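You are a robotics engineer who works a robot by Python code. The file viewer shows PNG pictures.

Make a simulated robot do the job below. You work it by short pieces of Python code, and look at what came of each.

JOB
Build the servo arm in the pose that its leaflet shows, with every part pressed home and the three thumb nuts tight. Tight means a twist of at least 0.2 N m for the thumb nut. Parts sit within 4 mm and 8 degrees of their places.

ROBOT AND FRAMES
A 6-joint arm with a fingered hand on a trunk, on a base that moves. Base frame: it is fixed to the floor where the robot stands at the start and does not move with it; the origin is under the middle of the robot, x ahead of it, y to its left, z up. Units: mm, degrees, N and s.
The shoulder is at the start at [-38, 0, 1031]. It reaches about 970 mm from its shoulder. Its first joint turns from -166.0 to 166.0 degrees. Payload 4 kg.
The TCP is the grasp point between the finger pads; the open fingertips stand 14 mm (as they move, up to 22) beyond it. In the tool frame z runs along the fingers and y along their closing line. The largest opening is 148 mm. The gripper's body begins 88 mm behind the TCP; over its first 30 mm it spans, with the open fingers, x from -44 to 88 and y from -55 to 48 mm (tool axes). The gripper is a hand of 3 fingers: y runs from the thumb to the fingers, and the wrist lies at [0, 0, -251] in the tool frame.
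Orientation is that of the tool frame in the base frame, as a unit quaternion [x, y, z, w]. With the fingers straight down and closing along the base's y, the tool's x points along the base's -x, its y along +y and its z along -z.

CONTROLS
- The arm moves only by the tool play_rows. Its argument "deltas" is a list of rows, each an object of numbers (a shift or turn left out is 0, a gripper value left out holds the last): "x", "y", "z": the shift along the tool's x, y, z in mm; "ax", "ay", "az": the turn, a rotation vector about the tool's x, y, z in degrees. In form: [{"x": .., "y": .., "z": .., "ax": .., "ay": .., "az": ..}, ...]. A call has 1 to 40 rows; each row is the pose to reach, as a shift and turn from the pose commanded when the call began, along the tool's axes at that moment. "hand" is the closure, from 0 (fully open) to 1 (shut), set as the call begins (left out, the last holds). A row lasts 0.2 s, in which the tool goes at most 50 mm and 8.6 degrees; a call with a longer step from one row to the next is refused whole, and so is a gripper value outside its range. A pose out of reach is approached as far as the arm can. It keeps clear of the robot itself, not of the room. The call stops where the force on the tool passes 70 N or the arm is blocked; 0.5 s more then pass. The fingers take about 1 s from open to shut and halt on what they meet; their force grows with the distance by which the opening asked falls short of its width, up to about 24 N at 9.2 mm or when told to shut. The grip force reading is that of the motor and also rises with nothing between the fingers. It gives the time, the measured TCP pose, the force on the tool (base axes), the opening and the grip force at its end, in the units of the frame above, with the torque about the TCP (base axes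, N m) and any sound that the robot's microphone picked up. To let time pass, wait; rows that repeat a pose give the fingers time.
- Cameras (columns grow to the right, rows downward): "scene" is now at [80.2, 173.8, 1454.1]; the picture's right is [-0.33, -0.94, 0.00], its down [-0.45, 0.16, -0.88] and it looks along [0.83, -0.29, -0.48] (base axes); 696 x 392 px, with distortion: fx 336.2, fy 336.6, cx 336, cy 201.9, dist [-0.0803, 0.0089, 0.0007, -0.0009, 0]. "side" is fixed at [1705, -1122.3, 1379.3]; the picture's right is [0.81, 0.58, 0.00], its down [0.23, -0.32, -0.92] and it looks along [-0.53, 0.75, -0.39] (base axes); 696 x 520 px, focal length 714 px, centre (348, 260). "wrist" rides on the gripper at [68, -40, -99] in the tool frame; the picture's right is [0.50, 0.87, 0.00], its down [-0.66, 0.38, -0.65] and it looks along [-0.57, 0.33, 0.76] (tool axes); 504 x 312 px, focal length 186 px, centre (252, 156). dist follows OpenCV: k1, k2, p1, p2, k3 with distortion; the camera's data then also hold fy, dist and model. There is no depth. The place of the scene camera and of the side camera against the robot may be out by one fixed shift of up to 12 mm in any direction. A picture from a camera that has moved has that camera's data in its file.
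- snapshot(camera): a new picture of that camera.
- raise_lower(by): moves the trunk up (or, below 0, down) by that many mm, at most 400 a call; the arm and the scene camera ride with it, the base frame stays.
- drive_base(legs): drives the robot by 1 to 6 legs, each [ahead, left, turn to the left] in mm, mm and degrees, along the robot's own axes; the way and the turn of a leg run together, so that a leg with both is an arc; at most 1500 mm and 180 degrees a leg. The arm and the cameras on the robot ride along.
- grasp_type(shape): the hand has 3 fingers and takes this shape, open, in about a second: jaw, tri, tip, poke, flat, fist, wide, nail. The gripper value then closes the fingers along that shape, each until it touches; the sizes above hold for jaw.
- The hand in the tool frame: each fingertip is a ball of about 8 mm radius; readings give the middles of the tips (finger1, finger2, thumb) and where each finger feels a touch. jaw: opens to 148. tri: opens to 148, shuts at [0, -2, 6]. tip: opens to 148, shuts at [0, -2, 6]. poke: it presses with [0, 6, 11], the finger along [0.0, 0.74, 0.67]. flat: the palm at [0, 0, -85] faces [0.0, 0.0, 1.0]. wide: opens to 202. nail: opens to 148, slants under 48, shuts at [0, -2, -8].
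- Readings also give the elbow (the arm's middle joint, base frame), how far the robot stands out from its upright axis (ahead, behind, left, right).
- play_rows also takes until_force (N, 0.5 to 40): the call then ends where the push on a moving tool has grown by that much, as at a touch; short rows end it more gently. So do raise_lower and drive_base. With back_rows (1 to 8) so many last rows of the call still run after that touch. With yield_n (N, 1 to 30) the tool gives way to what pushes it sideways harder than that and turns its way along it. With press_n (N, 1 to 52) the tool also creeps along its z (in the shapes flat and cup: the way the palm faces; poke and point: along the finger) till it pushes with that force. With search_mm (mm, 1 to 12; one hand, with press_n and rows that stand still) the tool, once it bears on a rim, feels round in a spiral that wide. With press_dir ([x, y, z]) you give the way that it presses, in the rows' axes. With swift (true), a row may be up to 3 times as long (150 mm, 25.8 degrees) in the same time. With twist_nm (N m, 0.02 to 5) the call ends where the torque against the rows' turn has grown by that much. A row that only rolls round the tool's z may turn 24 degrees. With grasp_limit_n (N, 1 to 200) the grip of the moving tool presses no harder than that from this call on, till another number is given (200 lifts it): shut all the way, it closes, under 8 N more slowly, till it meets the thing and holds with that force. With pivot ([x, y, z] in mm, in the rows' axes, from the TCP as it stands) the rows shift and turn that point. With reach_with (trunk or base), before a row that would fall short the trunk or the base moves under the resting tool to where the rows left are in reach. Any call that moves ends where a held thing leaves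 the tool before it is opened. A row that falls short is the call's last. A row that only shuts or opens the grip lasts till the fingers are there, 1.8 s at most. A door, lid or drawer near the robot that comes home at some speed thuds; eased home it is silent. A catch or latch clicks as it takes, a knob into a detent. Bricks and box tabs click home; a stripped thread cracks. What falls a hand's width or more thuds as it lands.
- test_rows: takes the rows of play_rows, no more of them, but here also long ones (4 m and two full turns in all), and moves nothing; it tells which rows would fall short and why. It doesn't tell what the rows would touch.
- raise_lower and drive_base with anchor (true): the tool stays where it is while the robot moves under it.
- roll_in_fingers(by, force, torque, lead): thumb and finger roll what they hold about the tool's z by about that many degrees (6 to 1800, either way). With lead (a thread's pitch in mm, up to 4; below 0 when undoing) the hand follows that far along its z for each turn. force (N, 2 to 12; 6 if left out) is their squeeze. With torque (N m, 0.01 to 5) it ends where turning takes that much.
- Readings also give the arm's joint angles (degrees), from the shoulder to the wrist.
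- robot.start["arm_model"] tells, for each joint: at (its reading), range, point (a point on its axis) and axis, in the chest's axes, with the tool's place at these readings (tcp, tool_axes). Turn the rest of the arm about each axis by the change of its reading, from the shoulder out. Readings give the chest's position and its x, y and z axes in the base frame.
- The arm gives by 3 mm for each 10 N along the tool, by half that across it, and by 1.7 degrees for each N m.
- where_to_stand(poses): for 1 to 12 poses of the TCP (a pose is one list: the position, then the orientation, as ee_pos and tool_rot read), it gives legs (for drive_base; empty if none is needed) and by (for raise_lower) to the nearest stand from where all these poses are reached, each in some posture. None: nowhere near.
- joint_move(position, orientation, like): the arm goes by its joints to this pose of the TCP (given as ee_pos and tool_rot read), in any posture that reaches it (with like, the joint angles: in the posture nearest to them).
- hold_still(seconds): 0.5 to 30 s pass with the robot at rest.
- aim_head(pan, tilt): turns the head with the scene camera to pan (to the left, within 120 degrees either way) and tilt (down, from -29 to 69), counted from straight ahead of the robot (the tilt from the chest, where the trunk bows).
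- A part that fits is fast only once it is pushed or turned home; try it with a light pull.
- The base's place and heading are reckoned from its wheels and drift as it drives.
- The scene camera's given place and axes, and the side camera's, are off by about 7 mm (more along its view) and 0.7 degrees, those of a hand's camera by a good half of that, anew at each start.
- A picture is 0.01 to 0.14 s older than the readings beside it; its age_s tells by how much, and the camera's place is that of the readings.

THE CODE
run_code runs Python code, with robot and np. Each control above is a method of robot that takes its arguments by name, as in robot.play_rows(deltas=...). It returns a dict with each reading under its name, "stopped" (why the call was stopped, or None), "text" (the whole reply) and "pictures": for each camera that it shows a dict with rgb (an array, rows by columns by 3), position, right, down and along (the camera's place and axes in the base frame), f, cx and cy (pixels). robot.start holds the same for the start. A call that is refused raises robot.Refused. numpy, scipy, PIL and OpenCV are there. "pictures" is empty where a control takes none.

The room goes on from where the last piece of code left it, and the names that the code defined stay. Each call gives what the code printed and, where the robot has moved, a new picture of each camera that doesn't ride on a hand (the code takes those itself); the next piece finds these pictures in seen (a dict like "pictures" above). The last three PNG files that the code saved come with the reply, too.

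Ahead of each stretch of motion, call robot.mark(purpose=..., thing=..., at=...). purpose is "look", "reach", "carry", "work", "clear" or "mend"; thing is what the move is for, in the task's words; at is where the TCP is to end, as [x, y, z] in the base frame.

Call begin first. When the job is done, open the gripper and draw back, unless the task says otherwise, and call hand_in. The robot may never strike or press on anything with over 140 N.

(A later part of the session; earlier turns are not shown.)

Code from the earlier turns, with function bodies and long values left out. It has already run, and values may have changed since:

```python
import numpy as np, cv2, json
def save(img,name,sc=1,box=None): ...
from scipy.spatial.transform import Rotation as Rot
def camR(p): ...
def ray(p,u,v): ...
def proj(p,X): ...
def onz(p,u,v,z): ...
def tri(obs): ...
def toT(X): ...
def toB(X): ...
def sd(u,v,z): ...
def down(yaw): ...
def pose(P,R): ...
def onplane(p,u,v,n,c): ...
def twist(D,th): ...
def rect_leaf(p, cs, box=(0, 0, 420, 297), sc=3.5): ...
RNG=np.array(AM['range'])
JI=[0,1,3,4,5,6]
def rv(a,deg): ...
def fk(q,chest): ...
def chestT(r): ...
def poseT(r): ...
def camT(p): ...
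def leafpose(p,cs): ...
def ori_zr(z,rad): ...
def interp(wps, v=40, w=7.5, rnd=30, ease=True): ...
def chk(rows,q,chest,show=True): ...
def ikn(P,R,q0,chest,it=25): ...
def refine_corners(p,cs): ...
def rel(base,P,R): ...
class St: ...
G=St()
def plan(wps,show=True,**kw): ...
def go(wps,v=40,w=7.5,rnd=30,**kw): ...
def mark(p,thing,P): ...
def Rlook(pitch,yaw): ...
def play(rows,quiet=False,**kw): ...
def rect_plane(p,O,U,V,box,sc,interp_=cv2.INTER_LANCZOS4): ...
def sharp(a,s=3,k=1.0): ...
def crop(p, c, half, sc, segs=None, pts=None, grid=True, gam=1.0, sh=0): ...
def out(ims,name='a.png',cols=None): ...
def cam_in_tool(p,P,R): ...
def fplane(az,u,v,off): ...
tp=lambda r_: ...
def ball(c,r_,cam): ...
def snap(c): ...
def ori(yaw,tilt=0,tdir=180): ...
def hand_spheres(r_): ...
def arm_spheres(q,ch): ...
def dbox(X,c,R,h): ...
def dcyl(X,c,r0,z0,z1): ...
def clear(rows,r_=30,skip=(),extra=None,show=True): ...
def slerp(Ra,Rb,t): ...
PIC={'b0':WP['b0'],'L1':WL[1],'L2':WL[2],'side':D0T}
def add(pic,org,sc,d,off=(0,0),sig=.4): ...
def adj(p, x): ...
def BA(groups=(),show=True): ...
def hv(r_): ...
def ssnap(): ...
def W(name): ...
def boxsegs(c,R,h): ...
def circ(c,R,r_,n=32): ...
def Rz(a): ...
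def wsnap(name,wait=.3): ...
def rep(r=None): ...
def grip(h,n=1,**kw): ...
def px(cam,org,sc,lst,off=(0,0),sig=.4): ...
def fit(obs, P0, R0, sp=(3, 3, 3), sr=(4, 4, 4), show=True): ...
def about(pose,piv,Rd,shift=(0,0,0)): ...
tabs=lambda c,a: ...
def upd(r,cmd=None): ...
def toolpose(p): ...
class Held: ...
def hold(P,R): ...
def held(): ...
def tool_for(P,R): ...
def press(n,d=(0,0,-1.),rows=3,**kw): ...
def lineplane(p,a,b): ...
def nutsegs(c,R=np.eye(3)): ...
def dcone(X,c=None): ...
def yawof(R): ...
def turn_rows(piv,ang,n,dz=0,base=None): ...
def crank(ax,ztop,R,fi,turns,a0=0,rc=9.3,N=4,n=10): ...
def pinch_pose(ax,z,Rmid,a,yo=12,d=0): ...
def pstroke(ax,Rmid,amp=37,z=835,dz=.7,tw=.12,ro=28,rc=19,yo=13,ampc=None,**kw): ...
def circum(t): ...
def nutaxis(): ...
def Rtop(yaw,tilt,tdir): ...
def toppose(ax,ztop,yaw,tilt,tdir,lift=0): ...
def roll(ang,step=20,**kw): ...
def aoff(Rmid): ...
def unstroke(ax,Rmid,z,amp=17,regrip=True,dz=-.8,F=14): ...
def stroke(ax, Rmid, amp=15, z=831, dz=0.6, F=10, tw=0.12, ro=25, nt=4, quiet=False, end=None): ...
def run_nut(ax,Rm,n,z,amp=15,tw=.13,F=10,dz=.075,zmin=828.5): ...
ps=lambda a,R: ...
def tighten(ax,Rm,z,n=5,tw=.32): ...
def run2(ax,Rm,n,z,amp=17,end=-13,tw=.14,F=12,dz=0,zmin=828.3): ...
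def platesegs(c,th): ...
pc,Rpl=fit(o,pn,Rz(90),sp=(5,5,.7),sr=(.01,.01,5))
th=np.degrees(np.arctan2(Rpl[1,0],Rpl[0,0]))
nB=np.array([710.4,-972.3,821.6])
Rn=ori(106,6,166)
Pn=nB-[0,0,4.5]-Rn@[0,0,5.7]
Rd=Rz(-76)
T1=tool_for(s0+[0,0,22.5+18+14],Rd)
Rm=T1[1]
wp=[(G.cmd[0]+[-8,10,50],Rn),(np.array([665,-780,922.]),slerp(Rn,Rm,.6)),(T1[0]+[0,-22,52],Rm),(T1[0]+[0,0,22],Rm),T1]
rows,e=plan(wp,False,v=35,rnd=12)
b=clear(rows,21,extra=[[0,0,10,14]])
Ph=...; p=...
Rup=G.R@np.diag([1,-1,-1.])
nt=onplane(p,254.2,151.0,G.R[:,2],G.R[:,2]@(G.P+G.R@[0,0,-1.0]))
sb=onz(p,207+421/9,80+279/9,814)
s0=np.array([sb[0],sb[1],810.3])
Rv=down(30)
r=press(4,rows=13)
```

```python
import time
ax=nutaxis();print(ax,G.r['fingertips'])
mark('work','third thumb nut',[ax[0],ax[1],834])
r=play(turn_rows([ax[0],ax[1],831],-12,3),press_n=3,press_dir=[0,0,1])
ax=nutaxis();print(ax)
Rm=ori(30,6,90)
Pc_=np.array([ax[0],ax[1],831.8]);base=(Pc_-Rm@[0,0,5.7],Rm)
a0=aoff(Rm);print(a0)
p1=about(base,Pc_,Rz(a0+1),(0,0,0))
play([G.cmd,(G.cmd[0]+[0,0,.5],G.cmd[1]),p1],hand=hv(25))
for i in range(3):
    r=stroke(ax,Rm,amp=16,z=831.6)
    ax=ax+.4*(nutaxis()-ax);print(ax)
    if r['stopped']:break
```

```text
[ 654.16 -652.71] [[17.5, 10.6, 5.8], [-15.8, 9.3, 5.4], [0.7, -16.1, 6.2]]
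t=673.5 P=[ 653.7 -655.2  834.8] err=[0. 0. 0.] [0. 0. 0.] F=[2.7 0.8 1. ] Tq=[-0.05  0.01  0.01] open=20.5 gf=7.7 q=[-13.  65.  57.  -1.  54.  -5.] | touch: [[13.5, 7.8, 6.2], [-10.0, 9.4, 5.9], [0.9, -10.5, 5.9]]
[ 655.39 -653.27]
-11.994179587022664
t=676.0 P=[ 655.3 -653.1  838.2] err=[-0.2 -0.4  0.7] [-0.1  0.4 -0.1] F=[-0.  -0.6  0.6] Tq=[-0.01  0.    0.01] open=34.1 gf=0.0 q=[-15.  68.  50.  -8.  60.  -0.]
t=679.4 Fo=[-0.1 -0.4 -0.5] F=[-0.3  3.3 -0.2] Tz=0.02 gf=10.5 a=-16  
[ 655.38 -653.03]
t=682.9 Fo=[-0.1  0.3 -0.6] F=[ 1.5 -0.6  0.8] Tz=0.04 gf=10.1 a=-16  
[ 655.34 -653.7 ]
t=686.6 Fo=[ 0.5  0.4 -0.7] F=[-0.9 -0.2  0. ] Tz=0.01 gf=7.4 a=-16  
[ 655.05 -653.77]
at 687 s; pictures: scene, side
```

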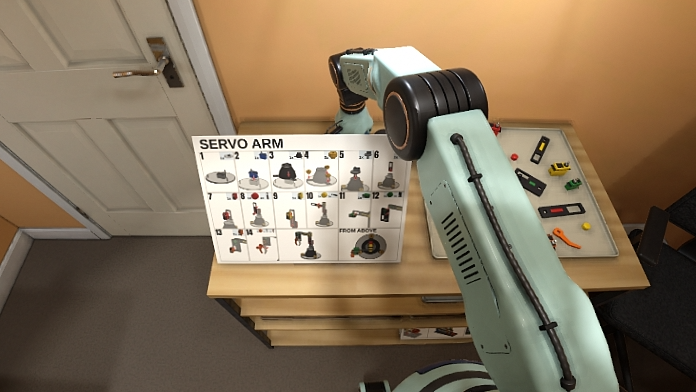

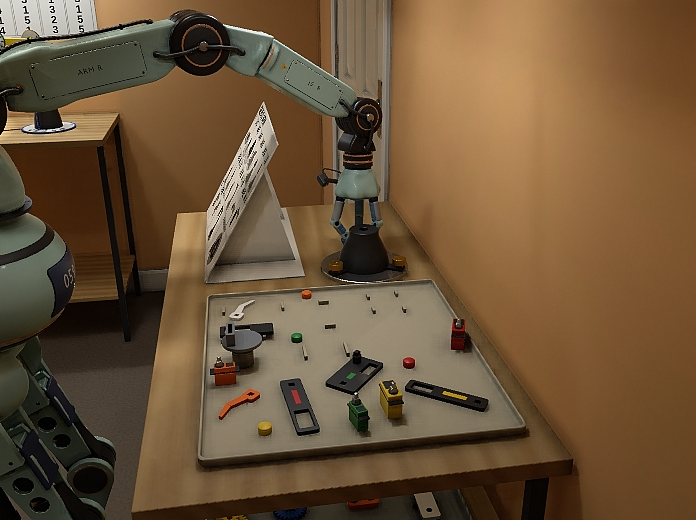

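```python
ax=run_nut(ax,Rm,16,z=831.4,amp=16,dz=.07)
p=wsnap('n3a');out([crop(p,[ax[0],ax[1],828],45,8)],'a.png',1)
```

```text
axis [ 655.35 -653.77] t 744.9 n 16 [-0.01, 0.06, 0.01, 0.01, 0.03, 0.04, 0.02, 0.0, 0.05, 0.03, 0.04, 0.03, 0.02, 0.04, 0.04, 0.04]
crop origin 209 100 sc 8
at 745 s; pictures: scene, side, a.png
```

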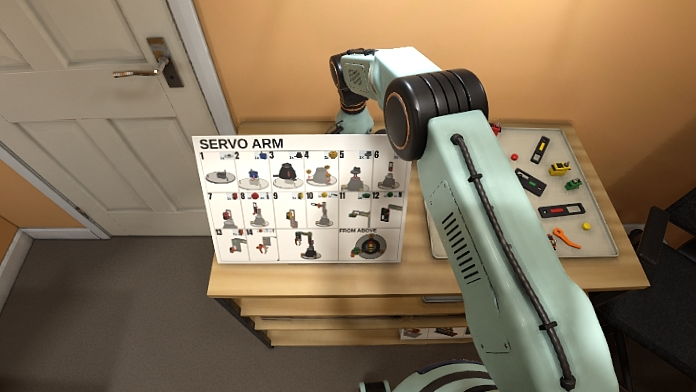

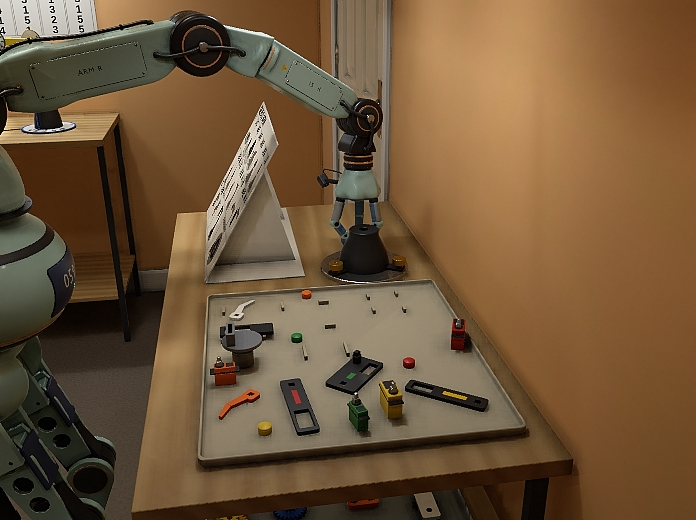

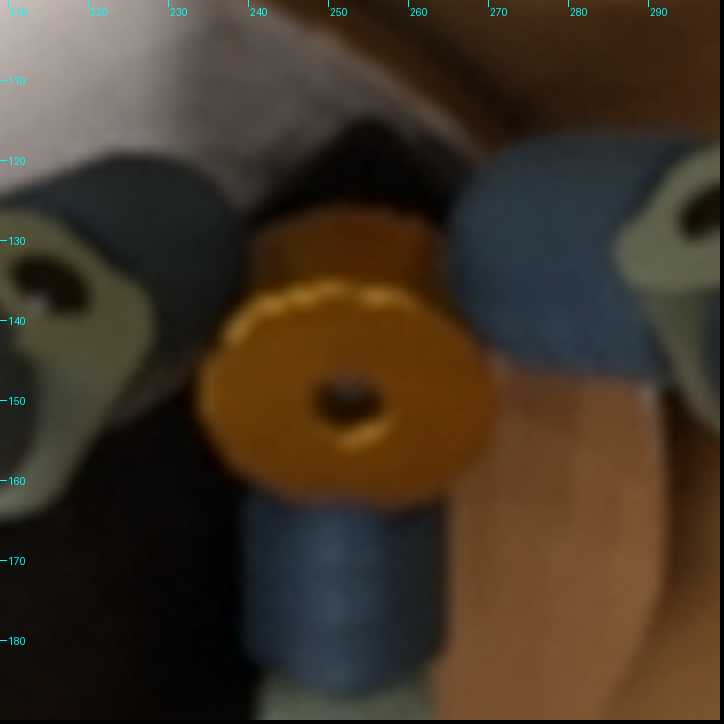

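```python
ax=run_nut(ax,Rm,18,z=830.3,amp=16.5,dz=.08)
p=wsnap('n3b');out([crop(p,[ax[0],ax[1],828],45,8)],'a.png',1)
```

```text
axis [ 655.11 -652.85] t 810.4 n 18 [0.04, 0.03, 0.06, 0.02, 0.05, 0.02, 0.06, 0.04, 0.01, 0.04, 0.03, 0.06, -0.01, 0.0, 0.01, 0.04, 0.02, 0.02]
crop origin 208 100 sc 8
at 810 s; pictures: scene, side, a.png
```

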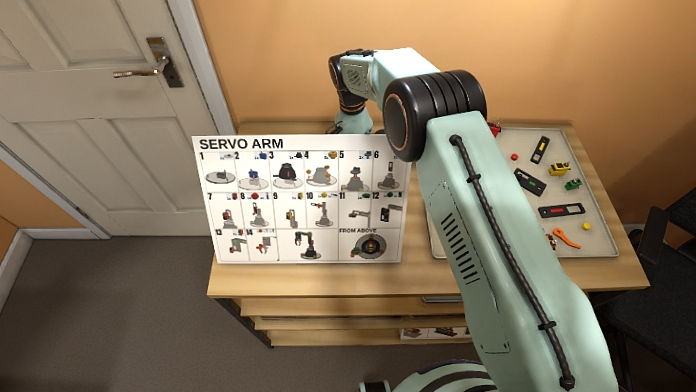

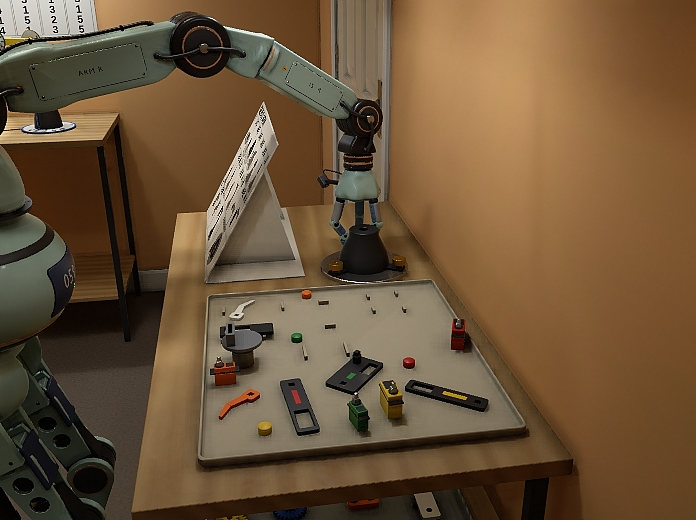

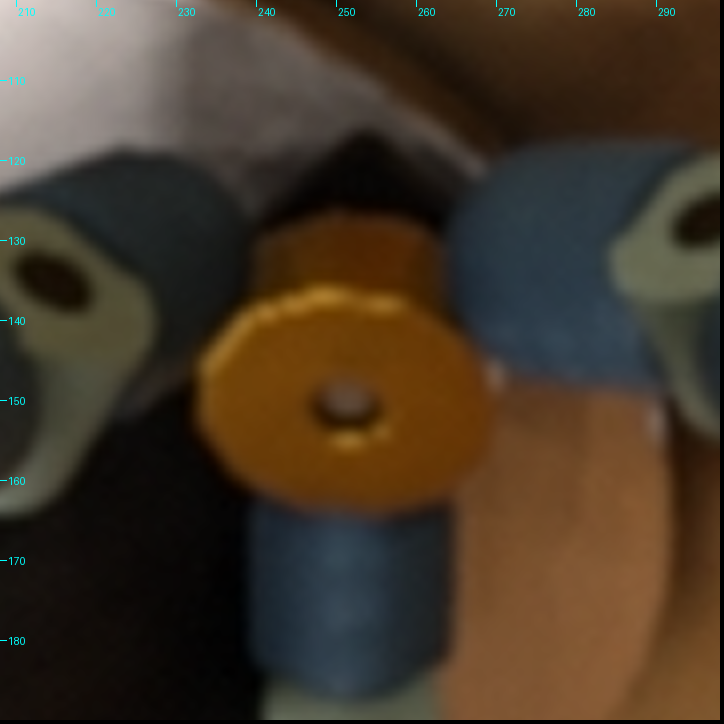

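```python
ax=run2(ax,Rm,22,828.8,dz=.07)
p=wsnap('n3c');out([crop(p,[ax[0],ax[1],828],45,8)],'a.png',1)
```

```text
t=876.3 Fo=[-0.5  0.4  0.1] F=[ 0.7  2.8 -0.2] Tz=0.15 gf=12.1 a=-13 stopped in row 7: the torque grew by the amount asked; the commanded pose is now the measured one 
axis [ 654.67 -653.91] t 876.3 n 19 [0.03, 0.04, 0.04, 0.03, 0.05, 0.04, 0.07, 0.04, 0.06, 0.04, -0.01, 0.01, 0.03, 0.0, 0.05, 0.04, 0.1, 0.12, 0.15]
crop origin 208 100 sc 8
at 876 s; pictures: scene, side, a.png
```

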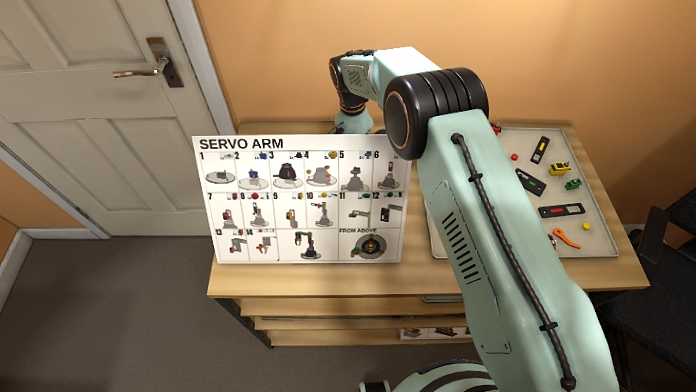

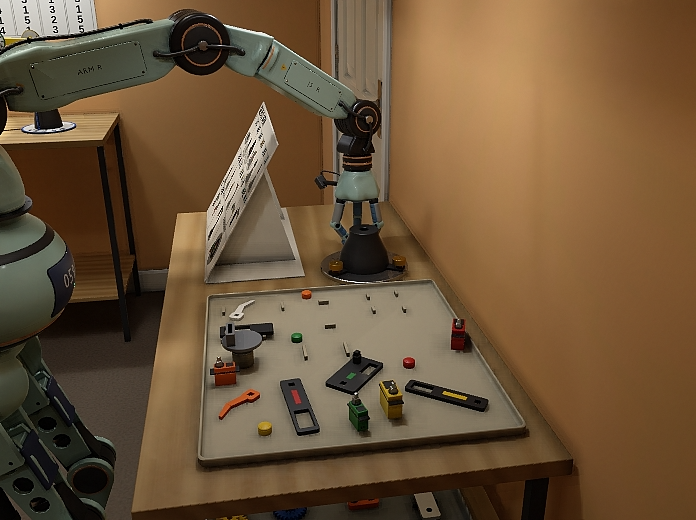

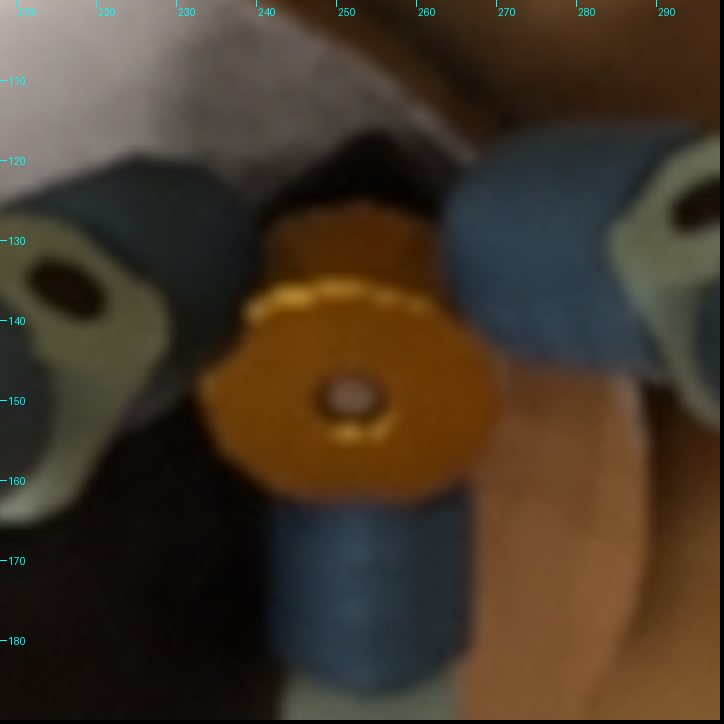

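```python
for i in range(10):
    r=stroke(ax,Rm,amp=15,end=-9,F=200,tw=.36,z=828,nt=8,dz=1.5)
    ax=ax+.3*(nutaxis()-ax)+.08*G.F[:2]
    if G.Tq[2]>.28 or r['stopped']:break
r=robot.hold_still(seconds=.5);upd(r,G.cmd);rep()
p=wsnap('n3d');out([crop(p,[ax[0],ax[1],828],45,8)],'a.png',1)
```

```text
t=880.4 Fo=[ 0.1 -0.4 -0.1] F=[-1.6  0.2  0.4] Tz=0.21 gf=23.9 a=-9  
t=884.7 Fo=[-1.1 -0.1 -0.4] F=[-3.1  0.7  0. ] Tz=0.17 gf=23.9 a=-9  
t=889.1 Fo=[ 0.1 -0.8 -0.4] F=[-2.2 -0.3  0.1] Tz=0.20 gf=24.0 a=-9  
t=893.4 Fo=[-0.5 -0.1 -0.3] F=[-0.6  0.5 -1.2] Tz=0.18 gf=24.2 a=-9  
t=897.7 Fo=[-0.2 -0.2  0.7] F=[-1.2  1.2 -1.1] Tz=0.18 gf=23.7 a=-9  
t=902.0 Fo=[-0.9 -0.3 -0.8] F=[-3.2  0.2  0.9] Tz=0.11 gf=23.7 a=-9  
t=906.3 Fo=[ 0.1 -0.6 -0.6] F=[-1.1  1.  -0.4] Tz=0.19 gf=23.7 a=-9  
t=910.4 Fo=[-0.2  0.1 -0.2] F=[-0.6  0.3  0. ] Tz=0.14 gf=24.1 a=-9  
t=914.7 Fo=[-0.4 -0.5 -0.3] F=[-2.8  0.2 -0.1] Tz=0.14 gf=24.0 a=-9  
t=919.0 Fo=[-0.1  0.2 -0.3] F=[-0.8  2.4  0.2] Tz=0.15 gf=23.9 a=-9  
t=919.5 P=[ 654.8 -651.7  832.5] err=[-0.4  1.1  0.3] [-0.  -0.1  0.4] F=[-0.3  2.1 -1. ] Tq=[ 0.01 -0.02  0.16] open=22.3 gf=23.5 q=[-15.  68.  51.  -8.  59.  -2.] | mean force: [-1.61, 1.03, 0.02] | touch: [[10.6, 2.6, 5.2], [-10.2, 8.7, 5.3], [-1.0, -12.5, 4.9]]
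crop origin 208 103 sc 8
at 920 s; pictures: scene, side, a.png
```

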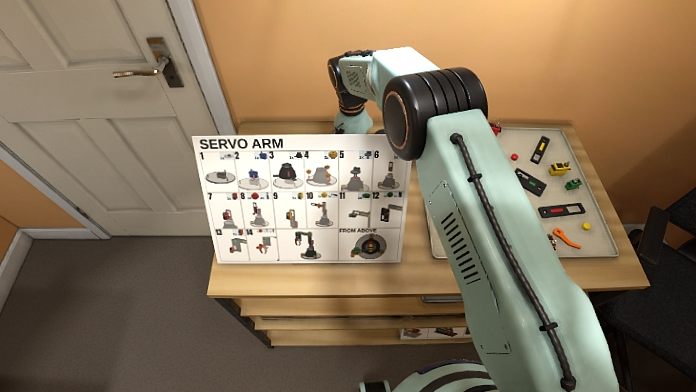

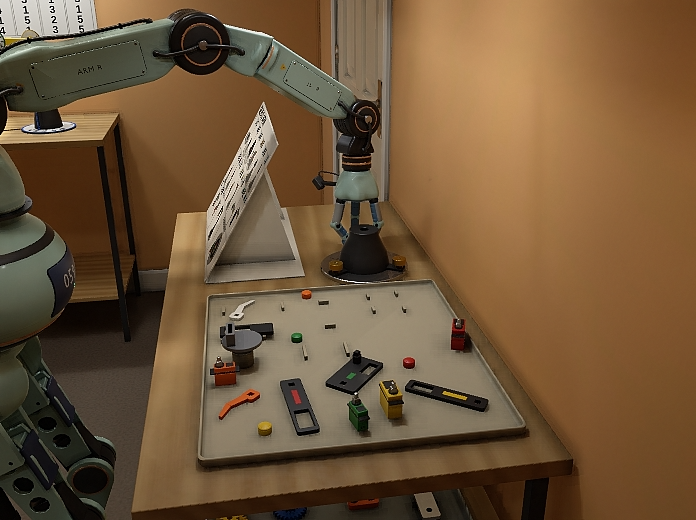

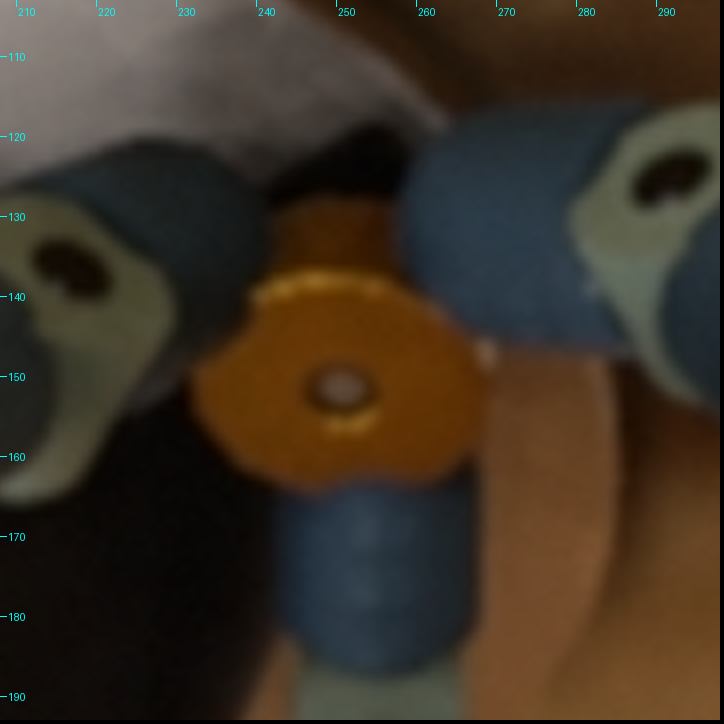

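```python
print(G.r['fingertips'],ax,aoff(Rm))
pa=wsnap('n3e')
r=play(turn_rows([ax[0],ax[1],828],-4,3),twist_nm=.2);print(r['fingertips'])
pb=wsnap('n3f')
out([crop(W('n3c'),[ax[0],ax[1],828],30,10,gam=.7),crop(pa,[ax[0],ax[1],828],30,10,gam=.7),crop(pb,[ax[0],ax[1],828],30,10,gam=.7)],'a.png',3)
```

```text
[[14.7, 3.9, 5.4], [-13.9, 11.5, 5.5], [0.6, -16.7, 4.8]] [ 655.19 -653.47] -8.999999999999998
t=920.4 P=[ 653.8 -650.9  832.8] err=[-1.5  2.   0.6] [ 0.1 -0.1  0.6] F=[-1.6  4.5 -0.1] Tq=[0.   0.03 0.21] open=22.4 gf=23.7 q=[-15.  68.  51.  -8.  60.   1.] | touch: [[9.3, 5.6, 4.9], [-14.9, 6.3, 5.1], [-1.4, -13.3, 5.5]]
[[14.0, 7.2, 5.3], [-18.4, 8.0, 4.5], [0.6, -16.7, 4.8]]
crop origin 224 116 sc 10
crop origin 223 118 sc 10
crop origin 221 119 sc 10
at 920 s; pictures: scene, side, a.png
```

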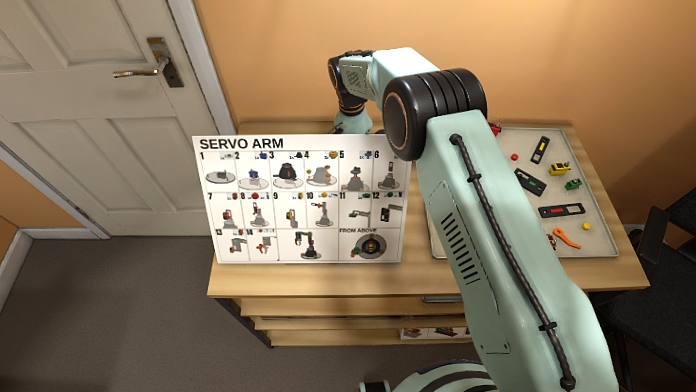

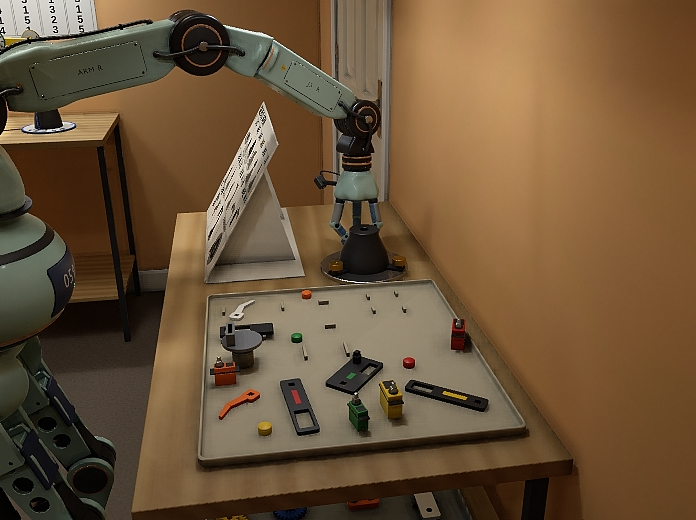

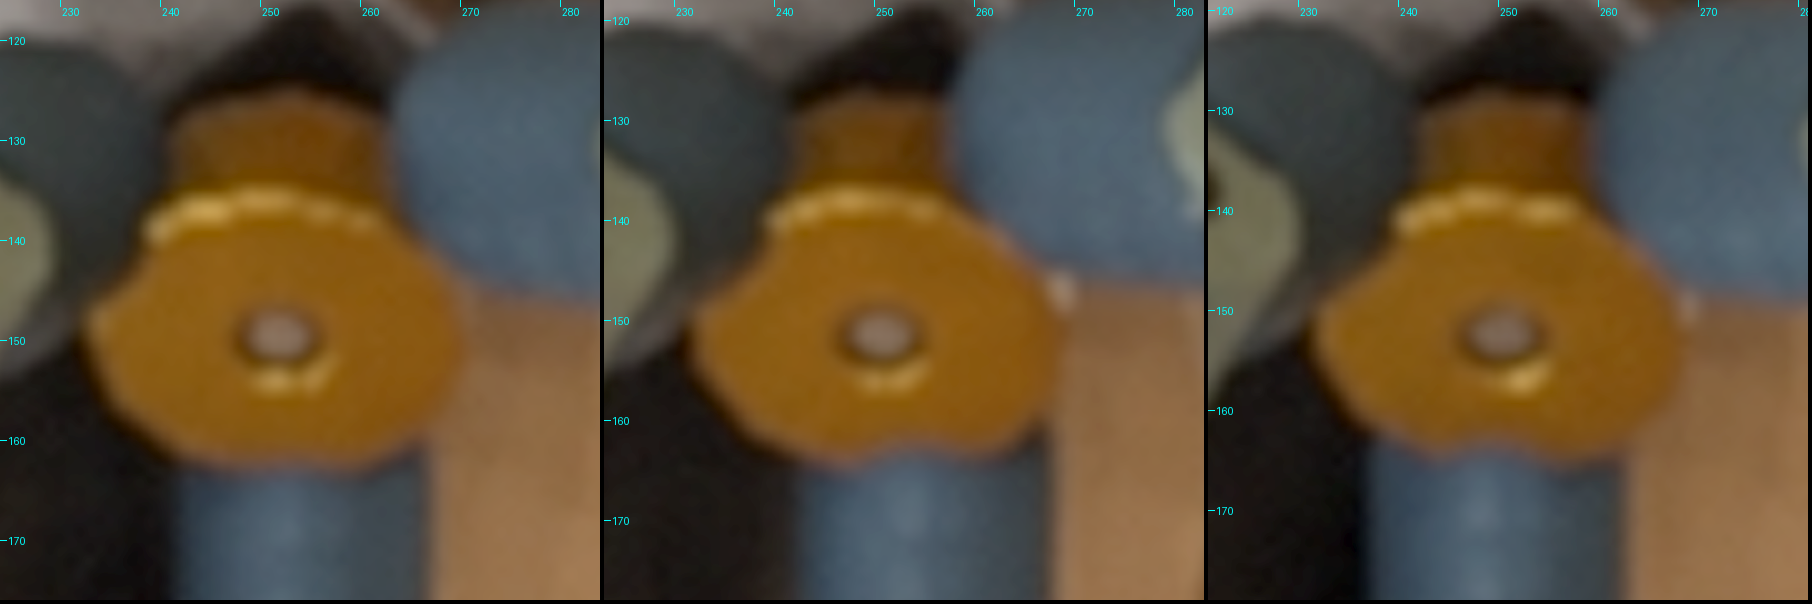

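```python
print('nut centre',onz(W('n3f'),(250.2,152),832.3),onz(W('n3c'),(251.7,149.6),832.3))
def avgsnap(name,n=4):
    ps=[wsnap(name) for i in range(n)];p=ps[-1];p['rgb']=np.mean([q['rgb'] for q in ps],0).round().astype(np.uint8);return p
def stroke3(ax,Rmid,amp=16,end=-12,z=828,dz=1.,F=200,tw=.36,ro=25,nt=8,pics=None):
    Pc_=np.array([ax[0],ax[1],z]);base=(Pc_-Rmid@[0,0,5.7],Rmid)
    ps=lambda a,d=0: about(base,Pc_,Rz(a),(0,0,-d))
    a0=aoff(Rmid);n=max(2,int(np.ceil((amp-a0-1)/7.6)))
    play([ps(a0+.2,dz),ps(a0+.5,dz),ps(a0+1,dz/2)]+[ps(a0+1+(amp-a0-1)*(k+1)/n) for k in range(n)],hand=hv(ro),quiet=True);F1=G.F.copy()
    if pics is not None: pics.append(avgsnap('tmp'))
    r=play([ps(amp-.2),ps(amp-.4),ps(amp-.6),ps(amp-1,.2)]+[ps(amp-1+(end-amp+1)*(k+1)/nt,dz) for k in range(nt)],hand=1,grasp_limit_n=F,twist_nm=tw,quiet=True)
    print(f"t={r['time_s']} Fo={F1.round(1)} F={G.F.round(1)} Tq={G.Tq.round(2)} gf={r['grip_force']} a={np.degrees(Rot.from_matrix(G.R@Rmid.T).as_rotvec()[2]):.0f}",G.err[0].round(1),r['fingertips'],r['stopped'] or '',[l for l in r['text'].split('\n') if l.startswith('heard')] or '')
    return r
ax=onz(W('n3f'),(250.2,152),832.3)[:2]*.5+ax*.5;print(ax)
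pics=[]
for i in range(3):
    r=stroke3(ax,Rm,pics=pics)
    if r['stopped'] or G.Tq[2]>.3:break
out([crop(p,[ax[0],ax[1],828],30,10,gam=.7) for p in pics],'a.png',3)
```

```text
Traceback (most recent call last):
  File "code99", line 2, in <module>
    print('nut centre',onz(W('n3f'),(250.2,152),832.3),onz(W('n3c'),(251.7,149.6),832.3))
                       ~~~^^^^^^^^^^^^^^^^^^^^^^^^^^^^
TypeError: onz() missing 1 required positional argument: 'z'
at 920 s; pictures: none, as the robot has not moved
```

```python
print('nut centre',onz(W('n3f'),250.2,152,832.3),onz(W('n3c'),251.7,149.6,832.3),ax)
def avgsnap(name,n=3):
    ps=[wsnap(name,wait=.15 if i==0 else 0) for i in range(n)];p=ps[-1];p['rgb']=np.mean([q['rgb'] for q in ps],0).round().astype(np.uint8);PIC[name]['rgb']=p['rgb'];return p
def stroke3(ax,Rmid,amp=16,end=-12,z=828,dz=1.,F=200,tw=.36,ro=25,nt=8,pics=None):
    Pc_=np.array([ax[0],ax[1],z]);base=(Pc_-Rmid@[0,0,5.7],Rmid)
    ps=lambda a,d=0: about(base,Pc_,Rz(a),(0,0,-d))
    a0=aoff(Rmid);n=max(2,int(np.ceil((amp-a0-1)/7.6)))
    play([ps(a0+.2,dz),ps(a0+.5,dz),ps(a0+1,dz/2)]+[ps(a0+1+(amp-a0-1)*(k+1)/n) for k in range(n)],hand=hv(ro),quiet=True);F1=G.F.copy()
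    if pics is not None: pics.append(wsnap('tmp',wait=0))
    r=play([ps(amp-.2),ps(amp-.4),ps(amp-.6),ps(amp-1,.2)]+[ps(amp-1+(end-amp+1)*(k+1)/nt,dz) for k in range(nt)],hand=1,grasp_limit_n=F,twist_nm=tw,quiet=True)
    print(f"t={r['time_s']} Fo={F1.round(1)} F={G.F.round(1)} Tq={G.Tq.round(2)} gf={r['grip_force']} a={np.degrees(Rot.from_matrix(G.R@Rmid.T).as_rotvec()[2]):.0f}",G.err[0].round(1),r['fingertips'],r['stopped'] or '',[l for l in r['text'].split('\n') if l.startswith('heard')] or '')
    return r
ax=onz(W('n3f'),250.2,152,832.3)[:2]*.5+ax*.5;print(ax)
pics=[]
for i in range(3):
    r=stroke3(ax,Rm,pics=pics)
    if r['stopped'] or G.Tq[2]>.3:break
out([crop(p,[ax[0],ax[1],828],30,10,gam=.7) for p in pics],'a.png',3)
```

```text
nut centre [ 654.33 -653.09  832.3 ] [ 654.68 -654.28  832.3 ] [ 655.19 -653.47]
[ 654.76 -653.28]
t=926.5 Fo=[0.4 0.9 0.6] F=[ 4.  -0.6 -0.2] Tq=[ 0.01 -0.    0.34] gf=23.9 a=-11 [ 0.9  0.4 -0.4] [[14.9, 8.3, 5.2], [-13.9, 10.3, 4.3], [0.0, -18.1, 5.4]]  
crop origin 223 113 sc 10
at 927 s; pictures: scene, side, a.png
```

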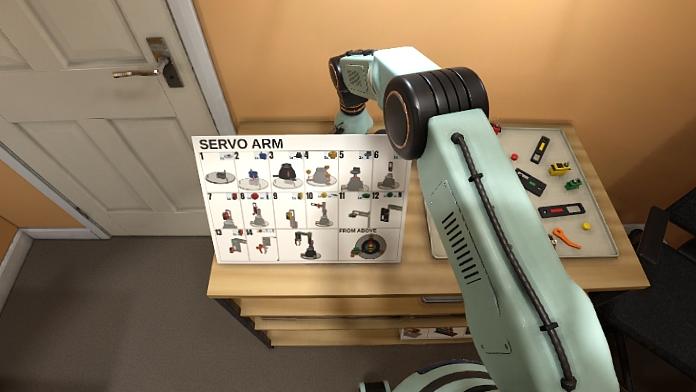

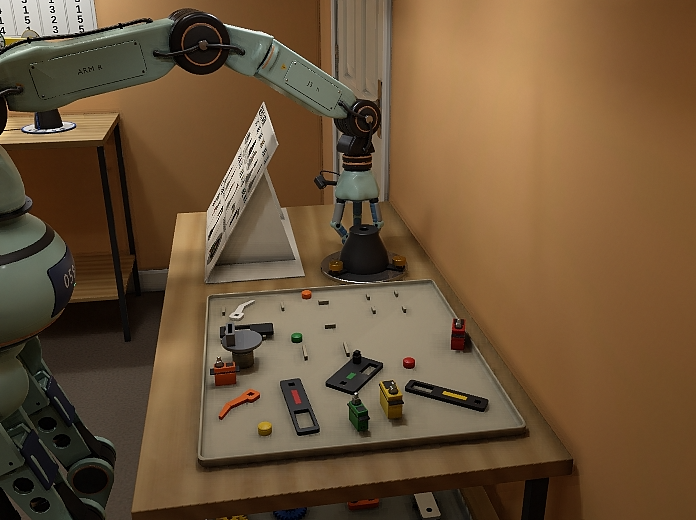

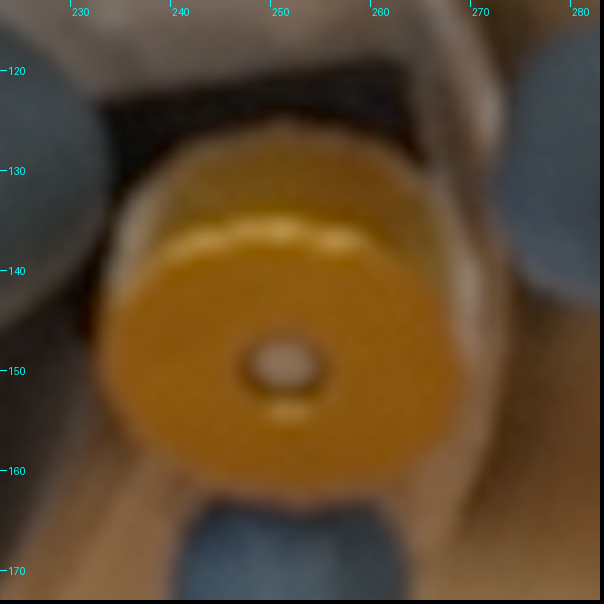

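```python
print(G.r['text'])
H=hand_spheres(17.5);S=H[:,:3]@G.R.T+G.P;d=dcone(S)-H[:,3];print(np.c_[np.arange(len(d)),d][d<8].round(1).tolist())
p=wsnap('n3g');out([crop(p,[ax[0],ax[1],828],75,6,gam=.6,segs=platesegs(pc,th))],'a.png',1)
```

```text
time_s: 926.5
ee_pos: [924.9, 7.3, 832.3]
tool_rot: [0.225, 0.973, -0.033, 0.037]
wrist_force: [3.2, 2.4, -0.2]
torque: [0.01, 0.01, 0.34]
opening: 21.8
grip_force: 23.9
shape: tip
fingertips: [[14.9, 8.3, 5.2], [-13.9, 10.3, 4.3], [0.0, -18.1, 5.4]]
touch: [[11.7, 5.9, 4.4], [-11.3, 7.6, 5.1], [-0.1, -13.4, 4.9]]
joint angles: [-15.2, 67.8, 0.0, 51.3, -7.5, 59.0, -0.2]
elbow: [757.9, -240.8, 1242.9]
joints allow a turn about the tool's z of: [170.0, -170.0]
trunk travel left (down, up): [-311.0, 6.0]
robot x, y, heading: [578.4, -549.5, 44.7]
stands out: [698.0, 260.0, 334.0, 260.0]
chest position: [550.9, -580.9, 1166.0]
chest axes: [[0.71, 0.6997, -0.0797], [-0.7019, 0.7123, 0.0001], [0.0569, 0.0559, 0.9968]]
head pan, tilt: [-0.1, 58.0]
stops so far: 2
[[17.0, 7.6], [18.0, 6.3], [19.0, 6.0], [20.0, 6.0]]
crop origin 176 70 sc 6
at 927 s; pictures: a.png
```

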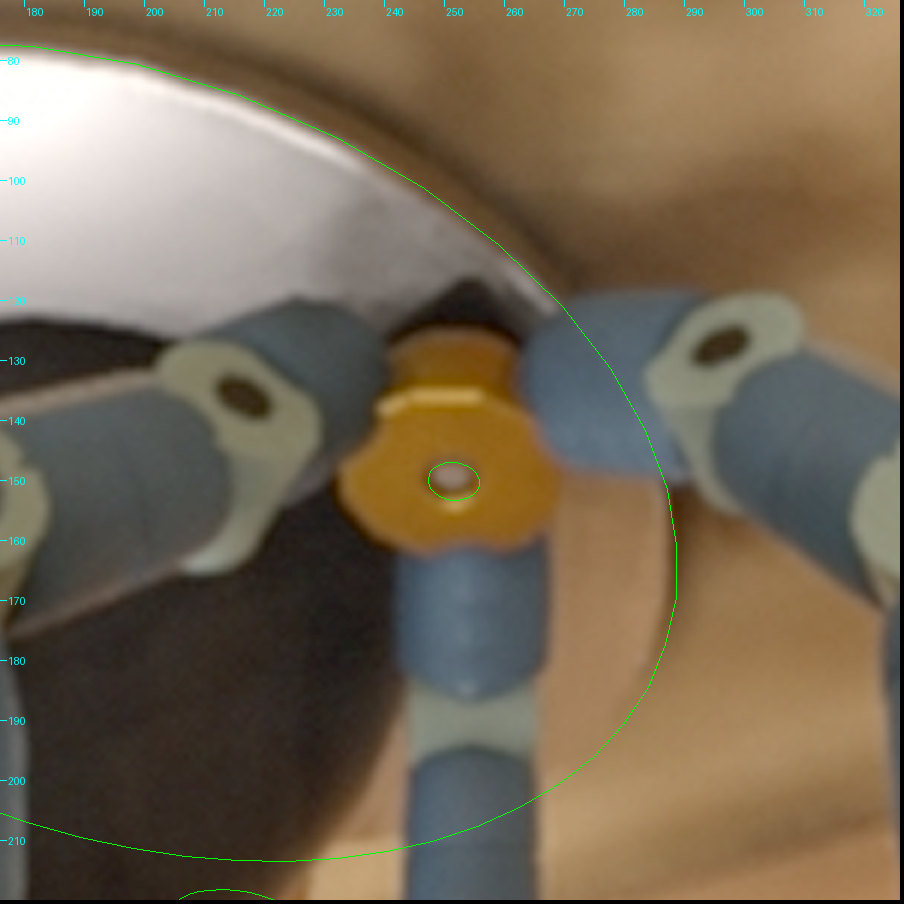

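```python
print(RNG[JI])
ch0=G.ch;print(ch0)
def chat(y,x=12): return (ch0[0],ch0[1]+[x-16,y+798,0])
def horiz(roll,yaw=90,pitch=0):
    # tool z along +y', tool y at angle roll from up (0) toward +x' (90)
    z=np.array([0,1.,0]);y=np.array([np.sin(np.radians(roll)),0,np.cos(np.radians(roll))])
    return Rz(yaw-90)@rv([1,0,0],-pitch)@np.array([np.cross(y,z),y,z]).T
for y in (-880,-920,-960,-1000):
    ch=chat(y);print('stand',y)
    for P in ([655,-745,960],[655,-760,1062],[567,-775,1062],[553,-800,1000],[655,-830,960]):
        q0=np.array([0,60,0,60,-80,90,0.]);best=None
        for s in (-80,80):
            q0[4]=s;q,e=ikn(np.array(P,float),horiz(0),q0,ch,60)
            if e<1 and q[5]>0:best=q
        print('  ',P,None if best is None else best[JI].round())
    sh=fk(G.q,ch)[2][1];print('  shoulder',sh.round(),{n:round(float(np.hypot(v[0]-sh[0],v[1]-sh[1]))) for n,v in dict(red=(740,-1065),ylink=(682,-1200),ys=(597,-1220),cap=(660,-1105),pc=pc,os=(375,-1110),wf=(400,-890)).items()})
```

```text
[[-164.  164.]
 [ -84.  118.]
 [   2.  147.]
 [-164.  164.]
 [-115.  115.]
 [-172.  172.]]
(array([[ 1.  ,  0.01,  0.08],
       [-0.01,  1.  , -0.  ],
       [-0.08,  0.  ,  1.  ]]), array([ -25.4 , -800.18, 1166.  ]))
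stand -880
   [655, -745, 960] [   9.   81.   45.   84.   98. -131.]
   [655, -760, 1062] [  10.   68.   55.   84.   99. -128.]
   [567, -775, 1062] [  13.   56.   82.   79.   99. -144.]
   [553, -800, 1000] [  16.   63.   80.   77.  100. -149.]
   [655, -830, 960] [  16.   87.   32.   82.  104. -124.]
  shoulder [   0. -883. 1164.] {'red': 762, 'ylink': 752, 'ys': 685, 'cap': 696, 'pc': 674, 'os': 438, 'wf': 400}
stand -920
   [655, -745, 960] [   6.   80.   48.   86.   95. -132.]
   [655, -760, 1062] [   7.   67.   57.   86.   96. -129.]
   [567, -775, 1062] [   9.   55.   84.   82.   97. -145.]
   [553, -800, 1000] [  12.   62.   83.   79.   97. -150.]
   [655, -830, 960] [  13.   83.   40.   83.  101. -128.]
  shoulder [   0. -923. 1164.] {'red': 753, 'ylink': 736, 'ys': 667, 'cap': 684, 'pc': 684, 'os': 419, 'wf': 401}
stand -960
   [655, -745, 960] [   2.   79.   49.   88.   92. -133.]
   [655, -760, 1062] [   3.   66.   59.   88.   93. -130.]
   [567, -775, 1062] [   6.   55.   86.   85.   94. -145.]
   [553, -800, 1000] [   8.   61.   85.   83.   95. -151.]
   [655, -830, 960] [   9.   81.   44.   84.   98. -131.]
  shoulder [   0. -963. 1164.] {'red': 747, 'ylink': 722, 'ys': 650, 'cap': 675, 'pc': 697, 'os': 402, 'wf': 406}
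stand -1000
   [655, -745, 960] [  -1.   79.   50.   90.   90. -133.]
   [655, -760, 1062] [  -0.   66.   60.   90.   91. -130.]
   [567, -775, 1062] [   2.   54.   87.   88.   91. -146.]
   [553, -800, 1000] [   4.   61.   86.   86.   93. -152.]
   [655, -830, 960] [   6.   80.   47.   86.   95. -132.]
  shoulder [    0. -1003.  1164.] {'red': 742, 'ylink': 710, 'ys': 635, 'cap': 667, 'pc': 712, 'os': 390, 'wf': 415}
at 927 s; pictures: none, as the robot has not moved
```

```python
mark('clear','third thumb nut',[655,-660,950])
P0,R0=G.cmd
play([(P0,R0),(P0+[0,0,.3],R0),(P0+[0,0,1.],R0)],hand=hv(25),quiet=True)
rows,e=plan([(P0-R0[:,2]*45,R0),(np.array([650,-655,950.]),down(10))],v=35)
clear(rows,25)
play(rows)
pq=wsnap('r0')
r=robot.drive_base(legs=[[-4,-162,0]]);upd(r);rep();print(toT(list(r['robot x, y, heading'][:2])+[0]),r['robot x, y, heading'])
pq2=wsnap('r1')
out([crop(pq,(252,156),(252,156),1.9,segs=platesegs(pc,th),gam=.7),crop(pq2,(252,156),(252,156),1.9,segs=platesegs(pc,th),gam=.7)],'a.png',2)
```

```text
n 5 maxerr 0.0 qmin [-16.  54.  51.  -7.  61.   1.] qmax [-14.  66.  59.  -1.  63.   3.] end [-14.  54.  59.  -1.  62.   3.] maxstep [1. 4. 3. 2. 2. 1.]
n 5 maxerr 0.0 qmin [-16.  54.  51.  -7.  61.   1.] qmax [-14.  66.  59.  -1.  63.   3.] end [-14.  54.  59.  -1.  62.   3.] maxstep [1. 4. 3. 2. 2. 1.]
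{'table': (31.3, 0, 9), 'cone': (7.8, 0, 20)}
t=929.5 P=[ 649.7 -655.2  951. ] err=[-0.3 -0.2  1. ] [0.  0.2 0. ] F=[-0.2 -0.8  0.2] Tq=[ 0.01 -0.02 -0.03] open=35.1 gf=0.0 q=[-13.  54.  59.  -1.  63.   3.]
t=931.9 P=[ 644.  -819.4  951.5] err=[0. 0. 0.] [0. 0. 0.] F=[-0.6  0.   0.6] Tq=[0.02 0.02 0.01] open=35.1 gf=0.0 q=[-13.  54.  59.  -1.  63.   3.]
[   5.43 -962.27    0.  ] [687.8, -673.0, 44.7]
crop origin 0 0 sc 1.9
crop origin 0 0 sc 1.9
at 932 s; pictures: scene, side, a.png
```

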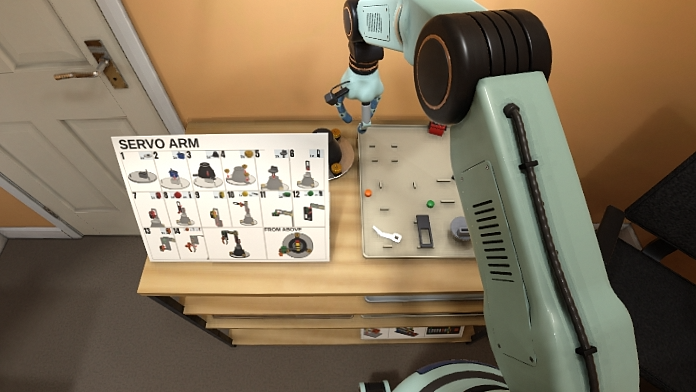

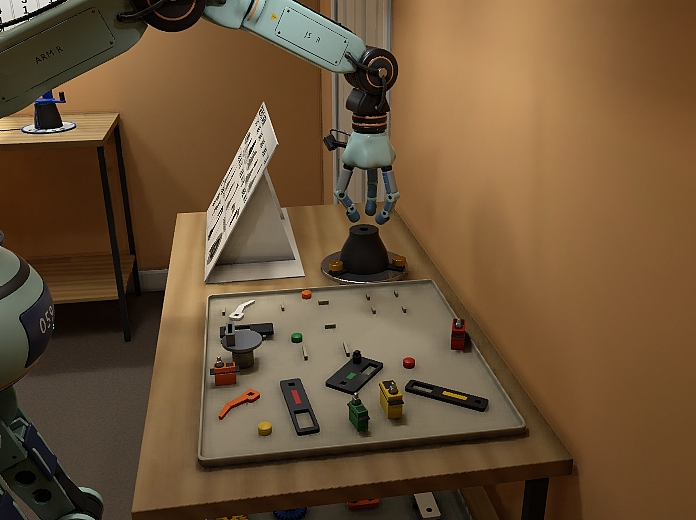

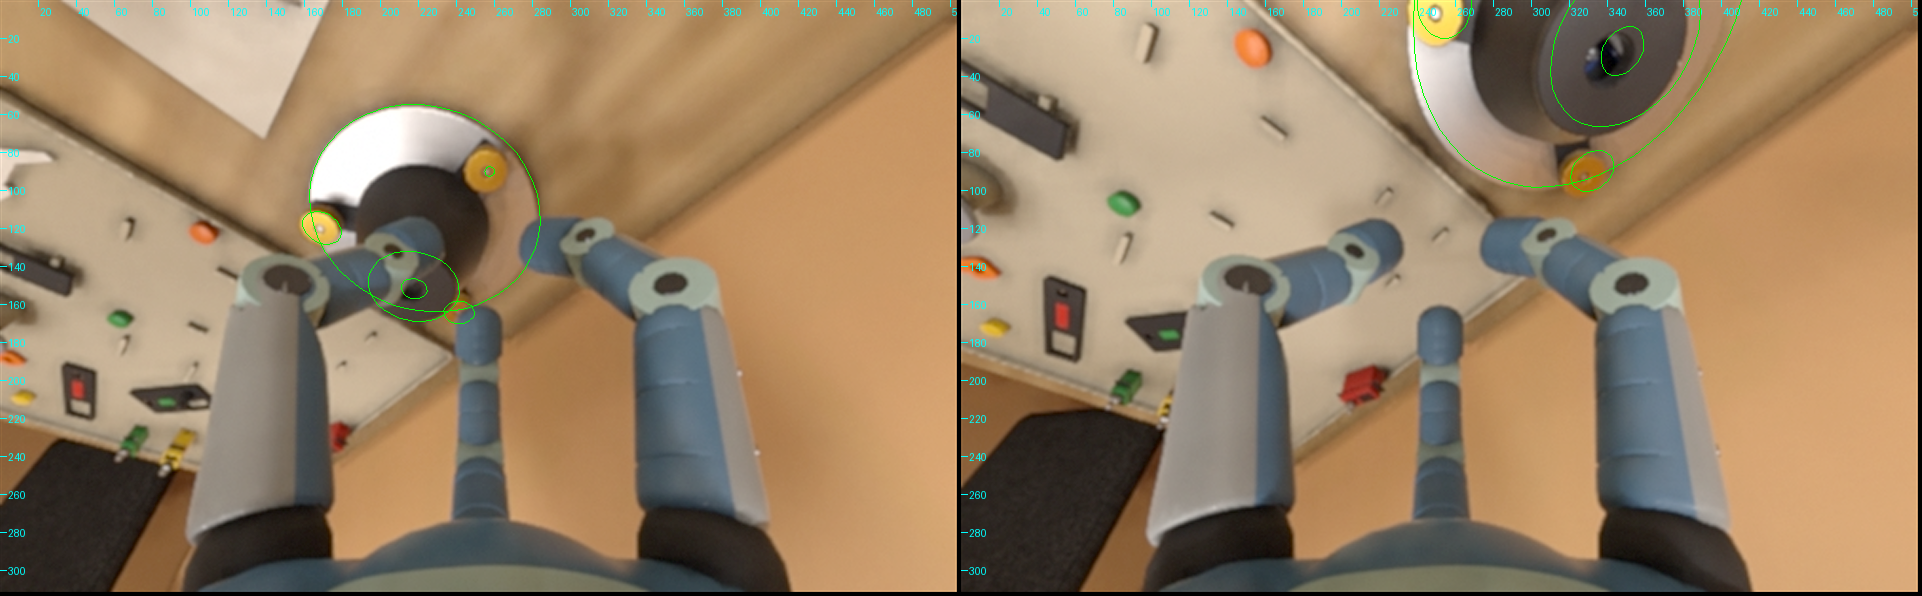

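```python
a=W('r0');b=W('r1')
out([crop(a,(160,130),(125,90),7,segs=platesegs(pc,th),gam=.8)],'a.png',1)
out([crop(b,(240,100),(170,100),5.5,segs=platesegs(pc,th),gam=.8)],'b.png',1)
```

```text
crop origin 35 40 sc 7
crop origin 70 0 sc 5.5
at 932 s; pictures: a.png, b.png
```

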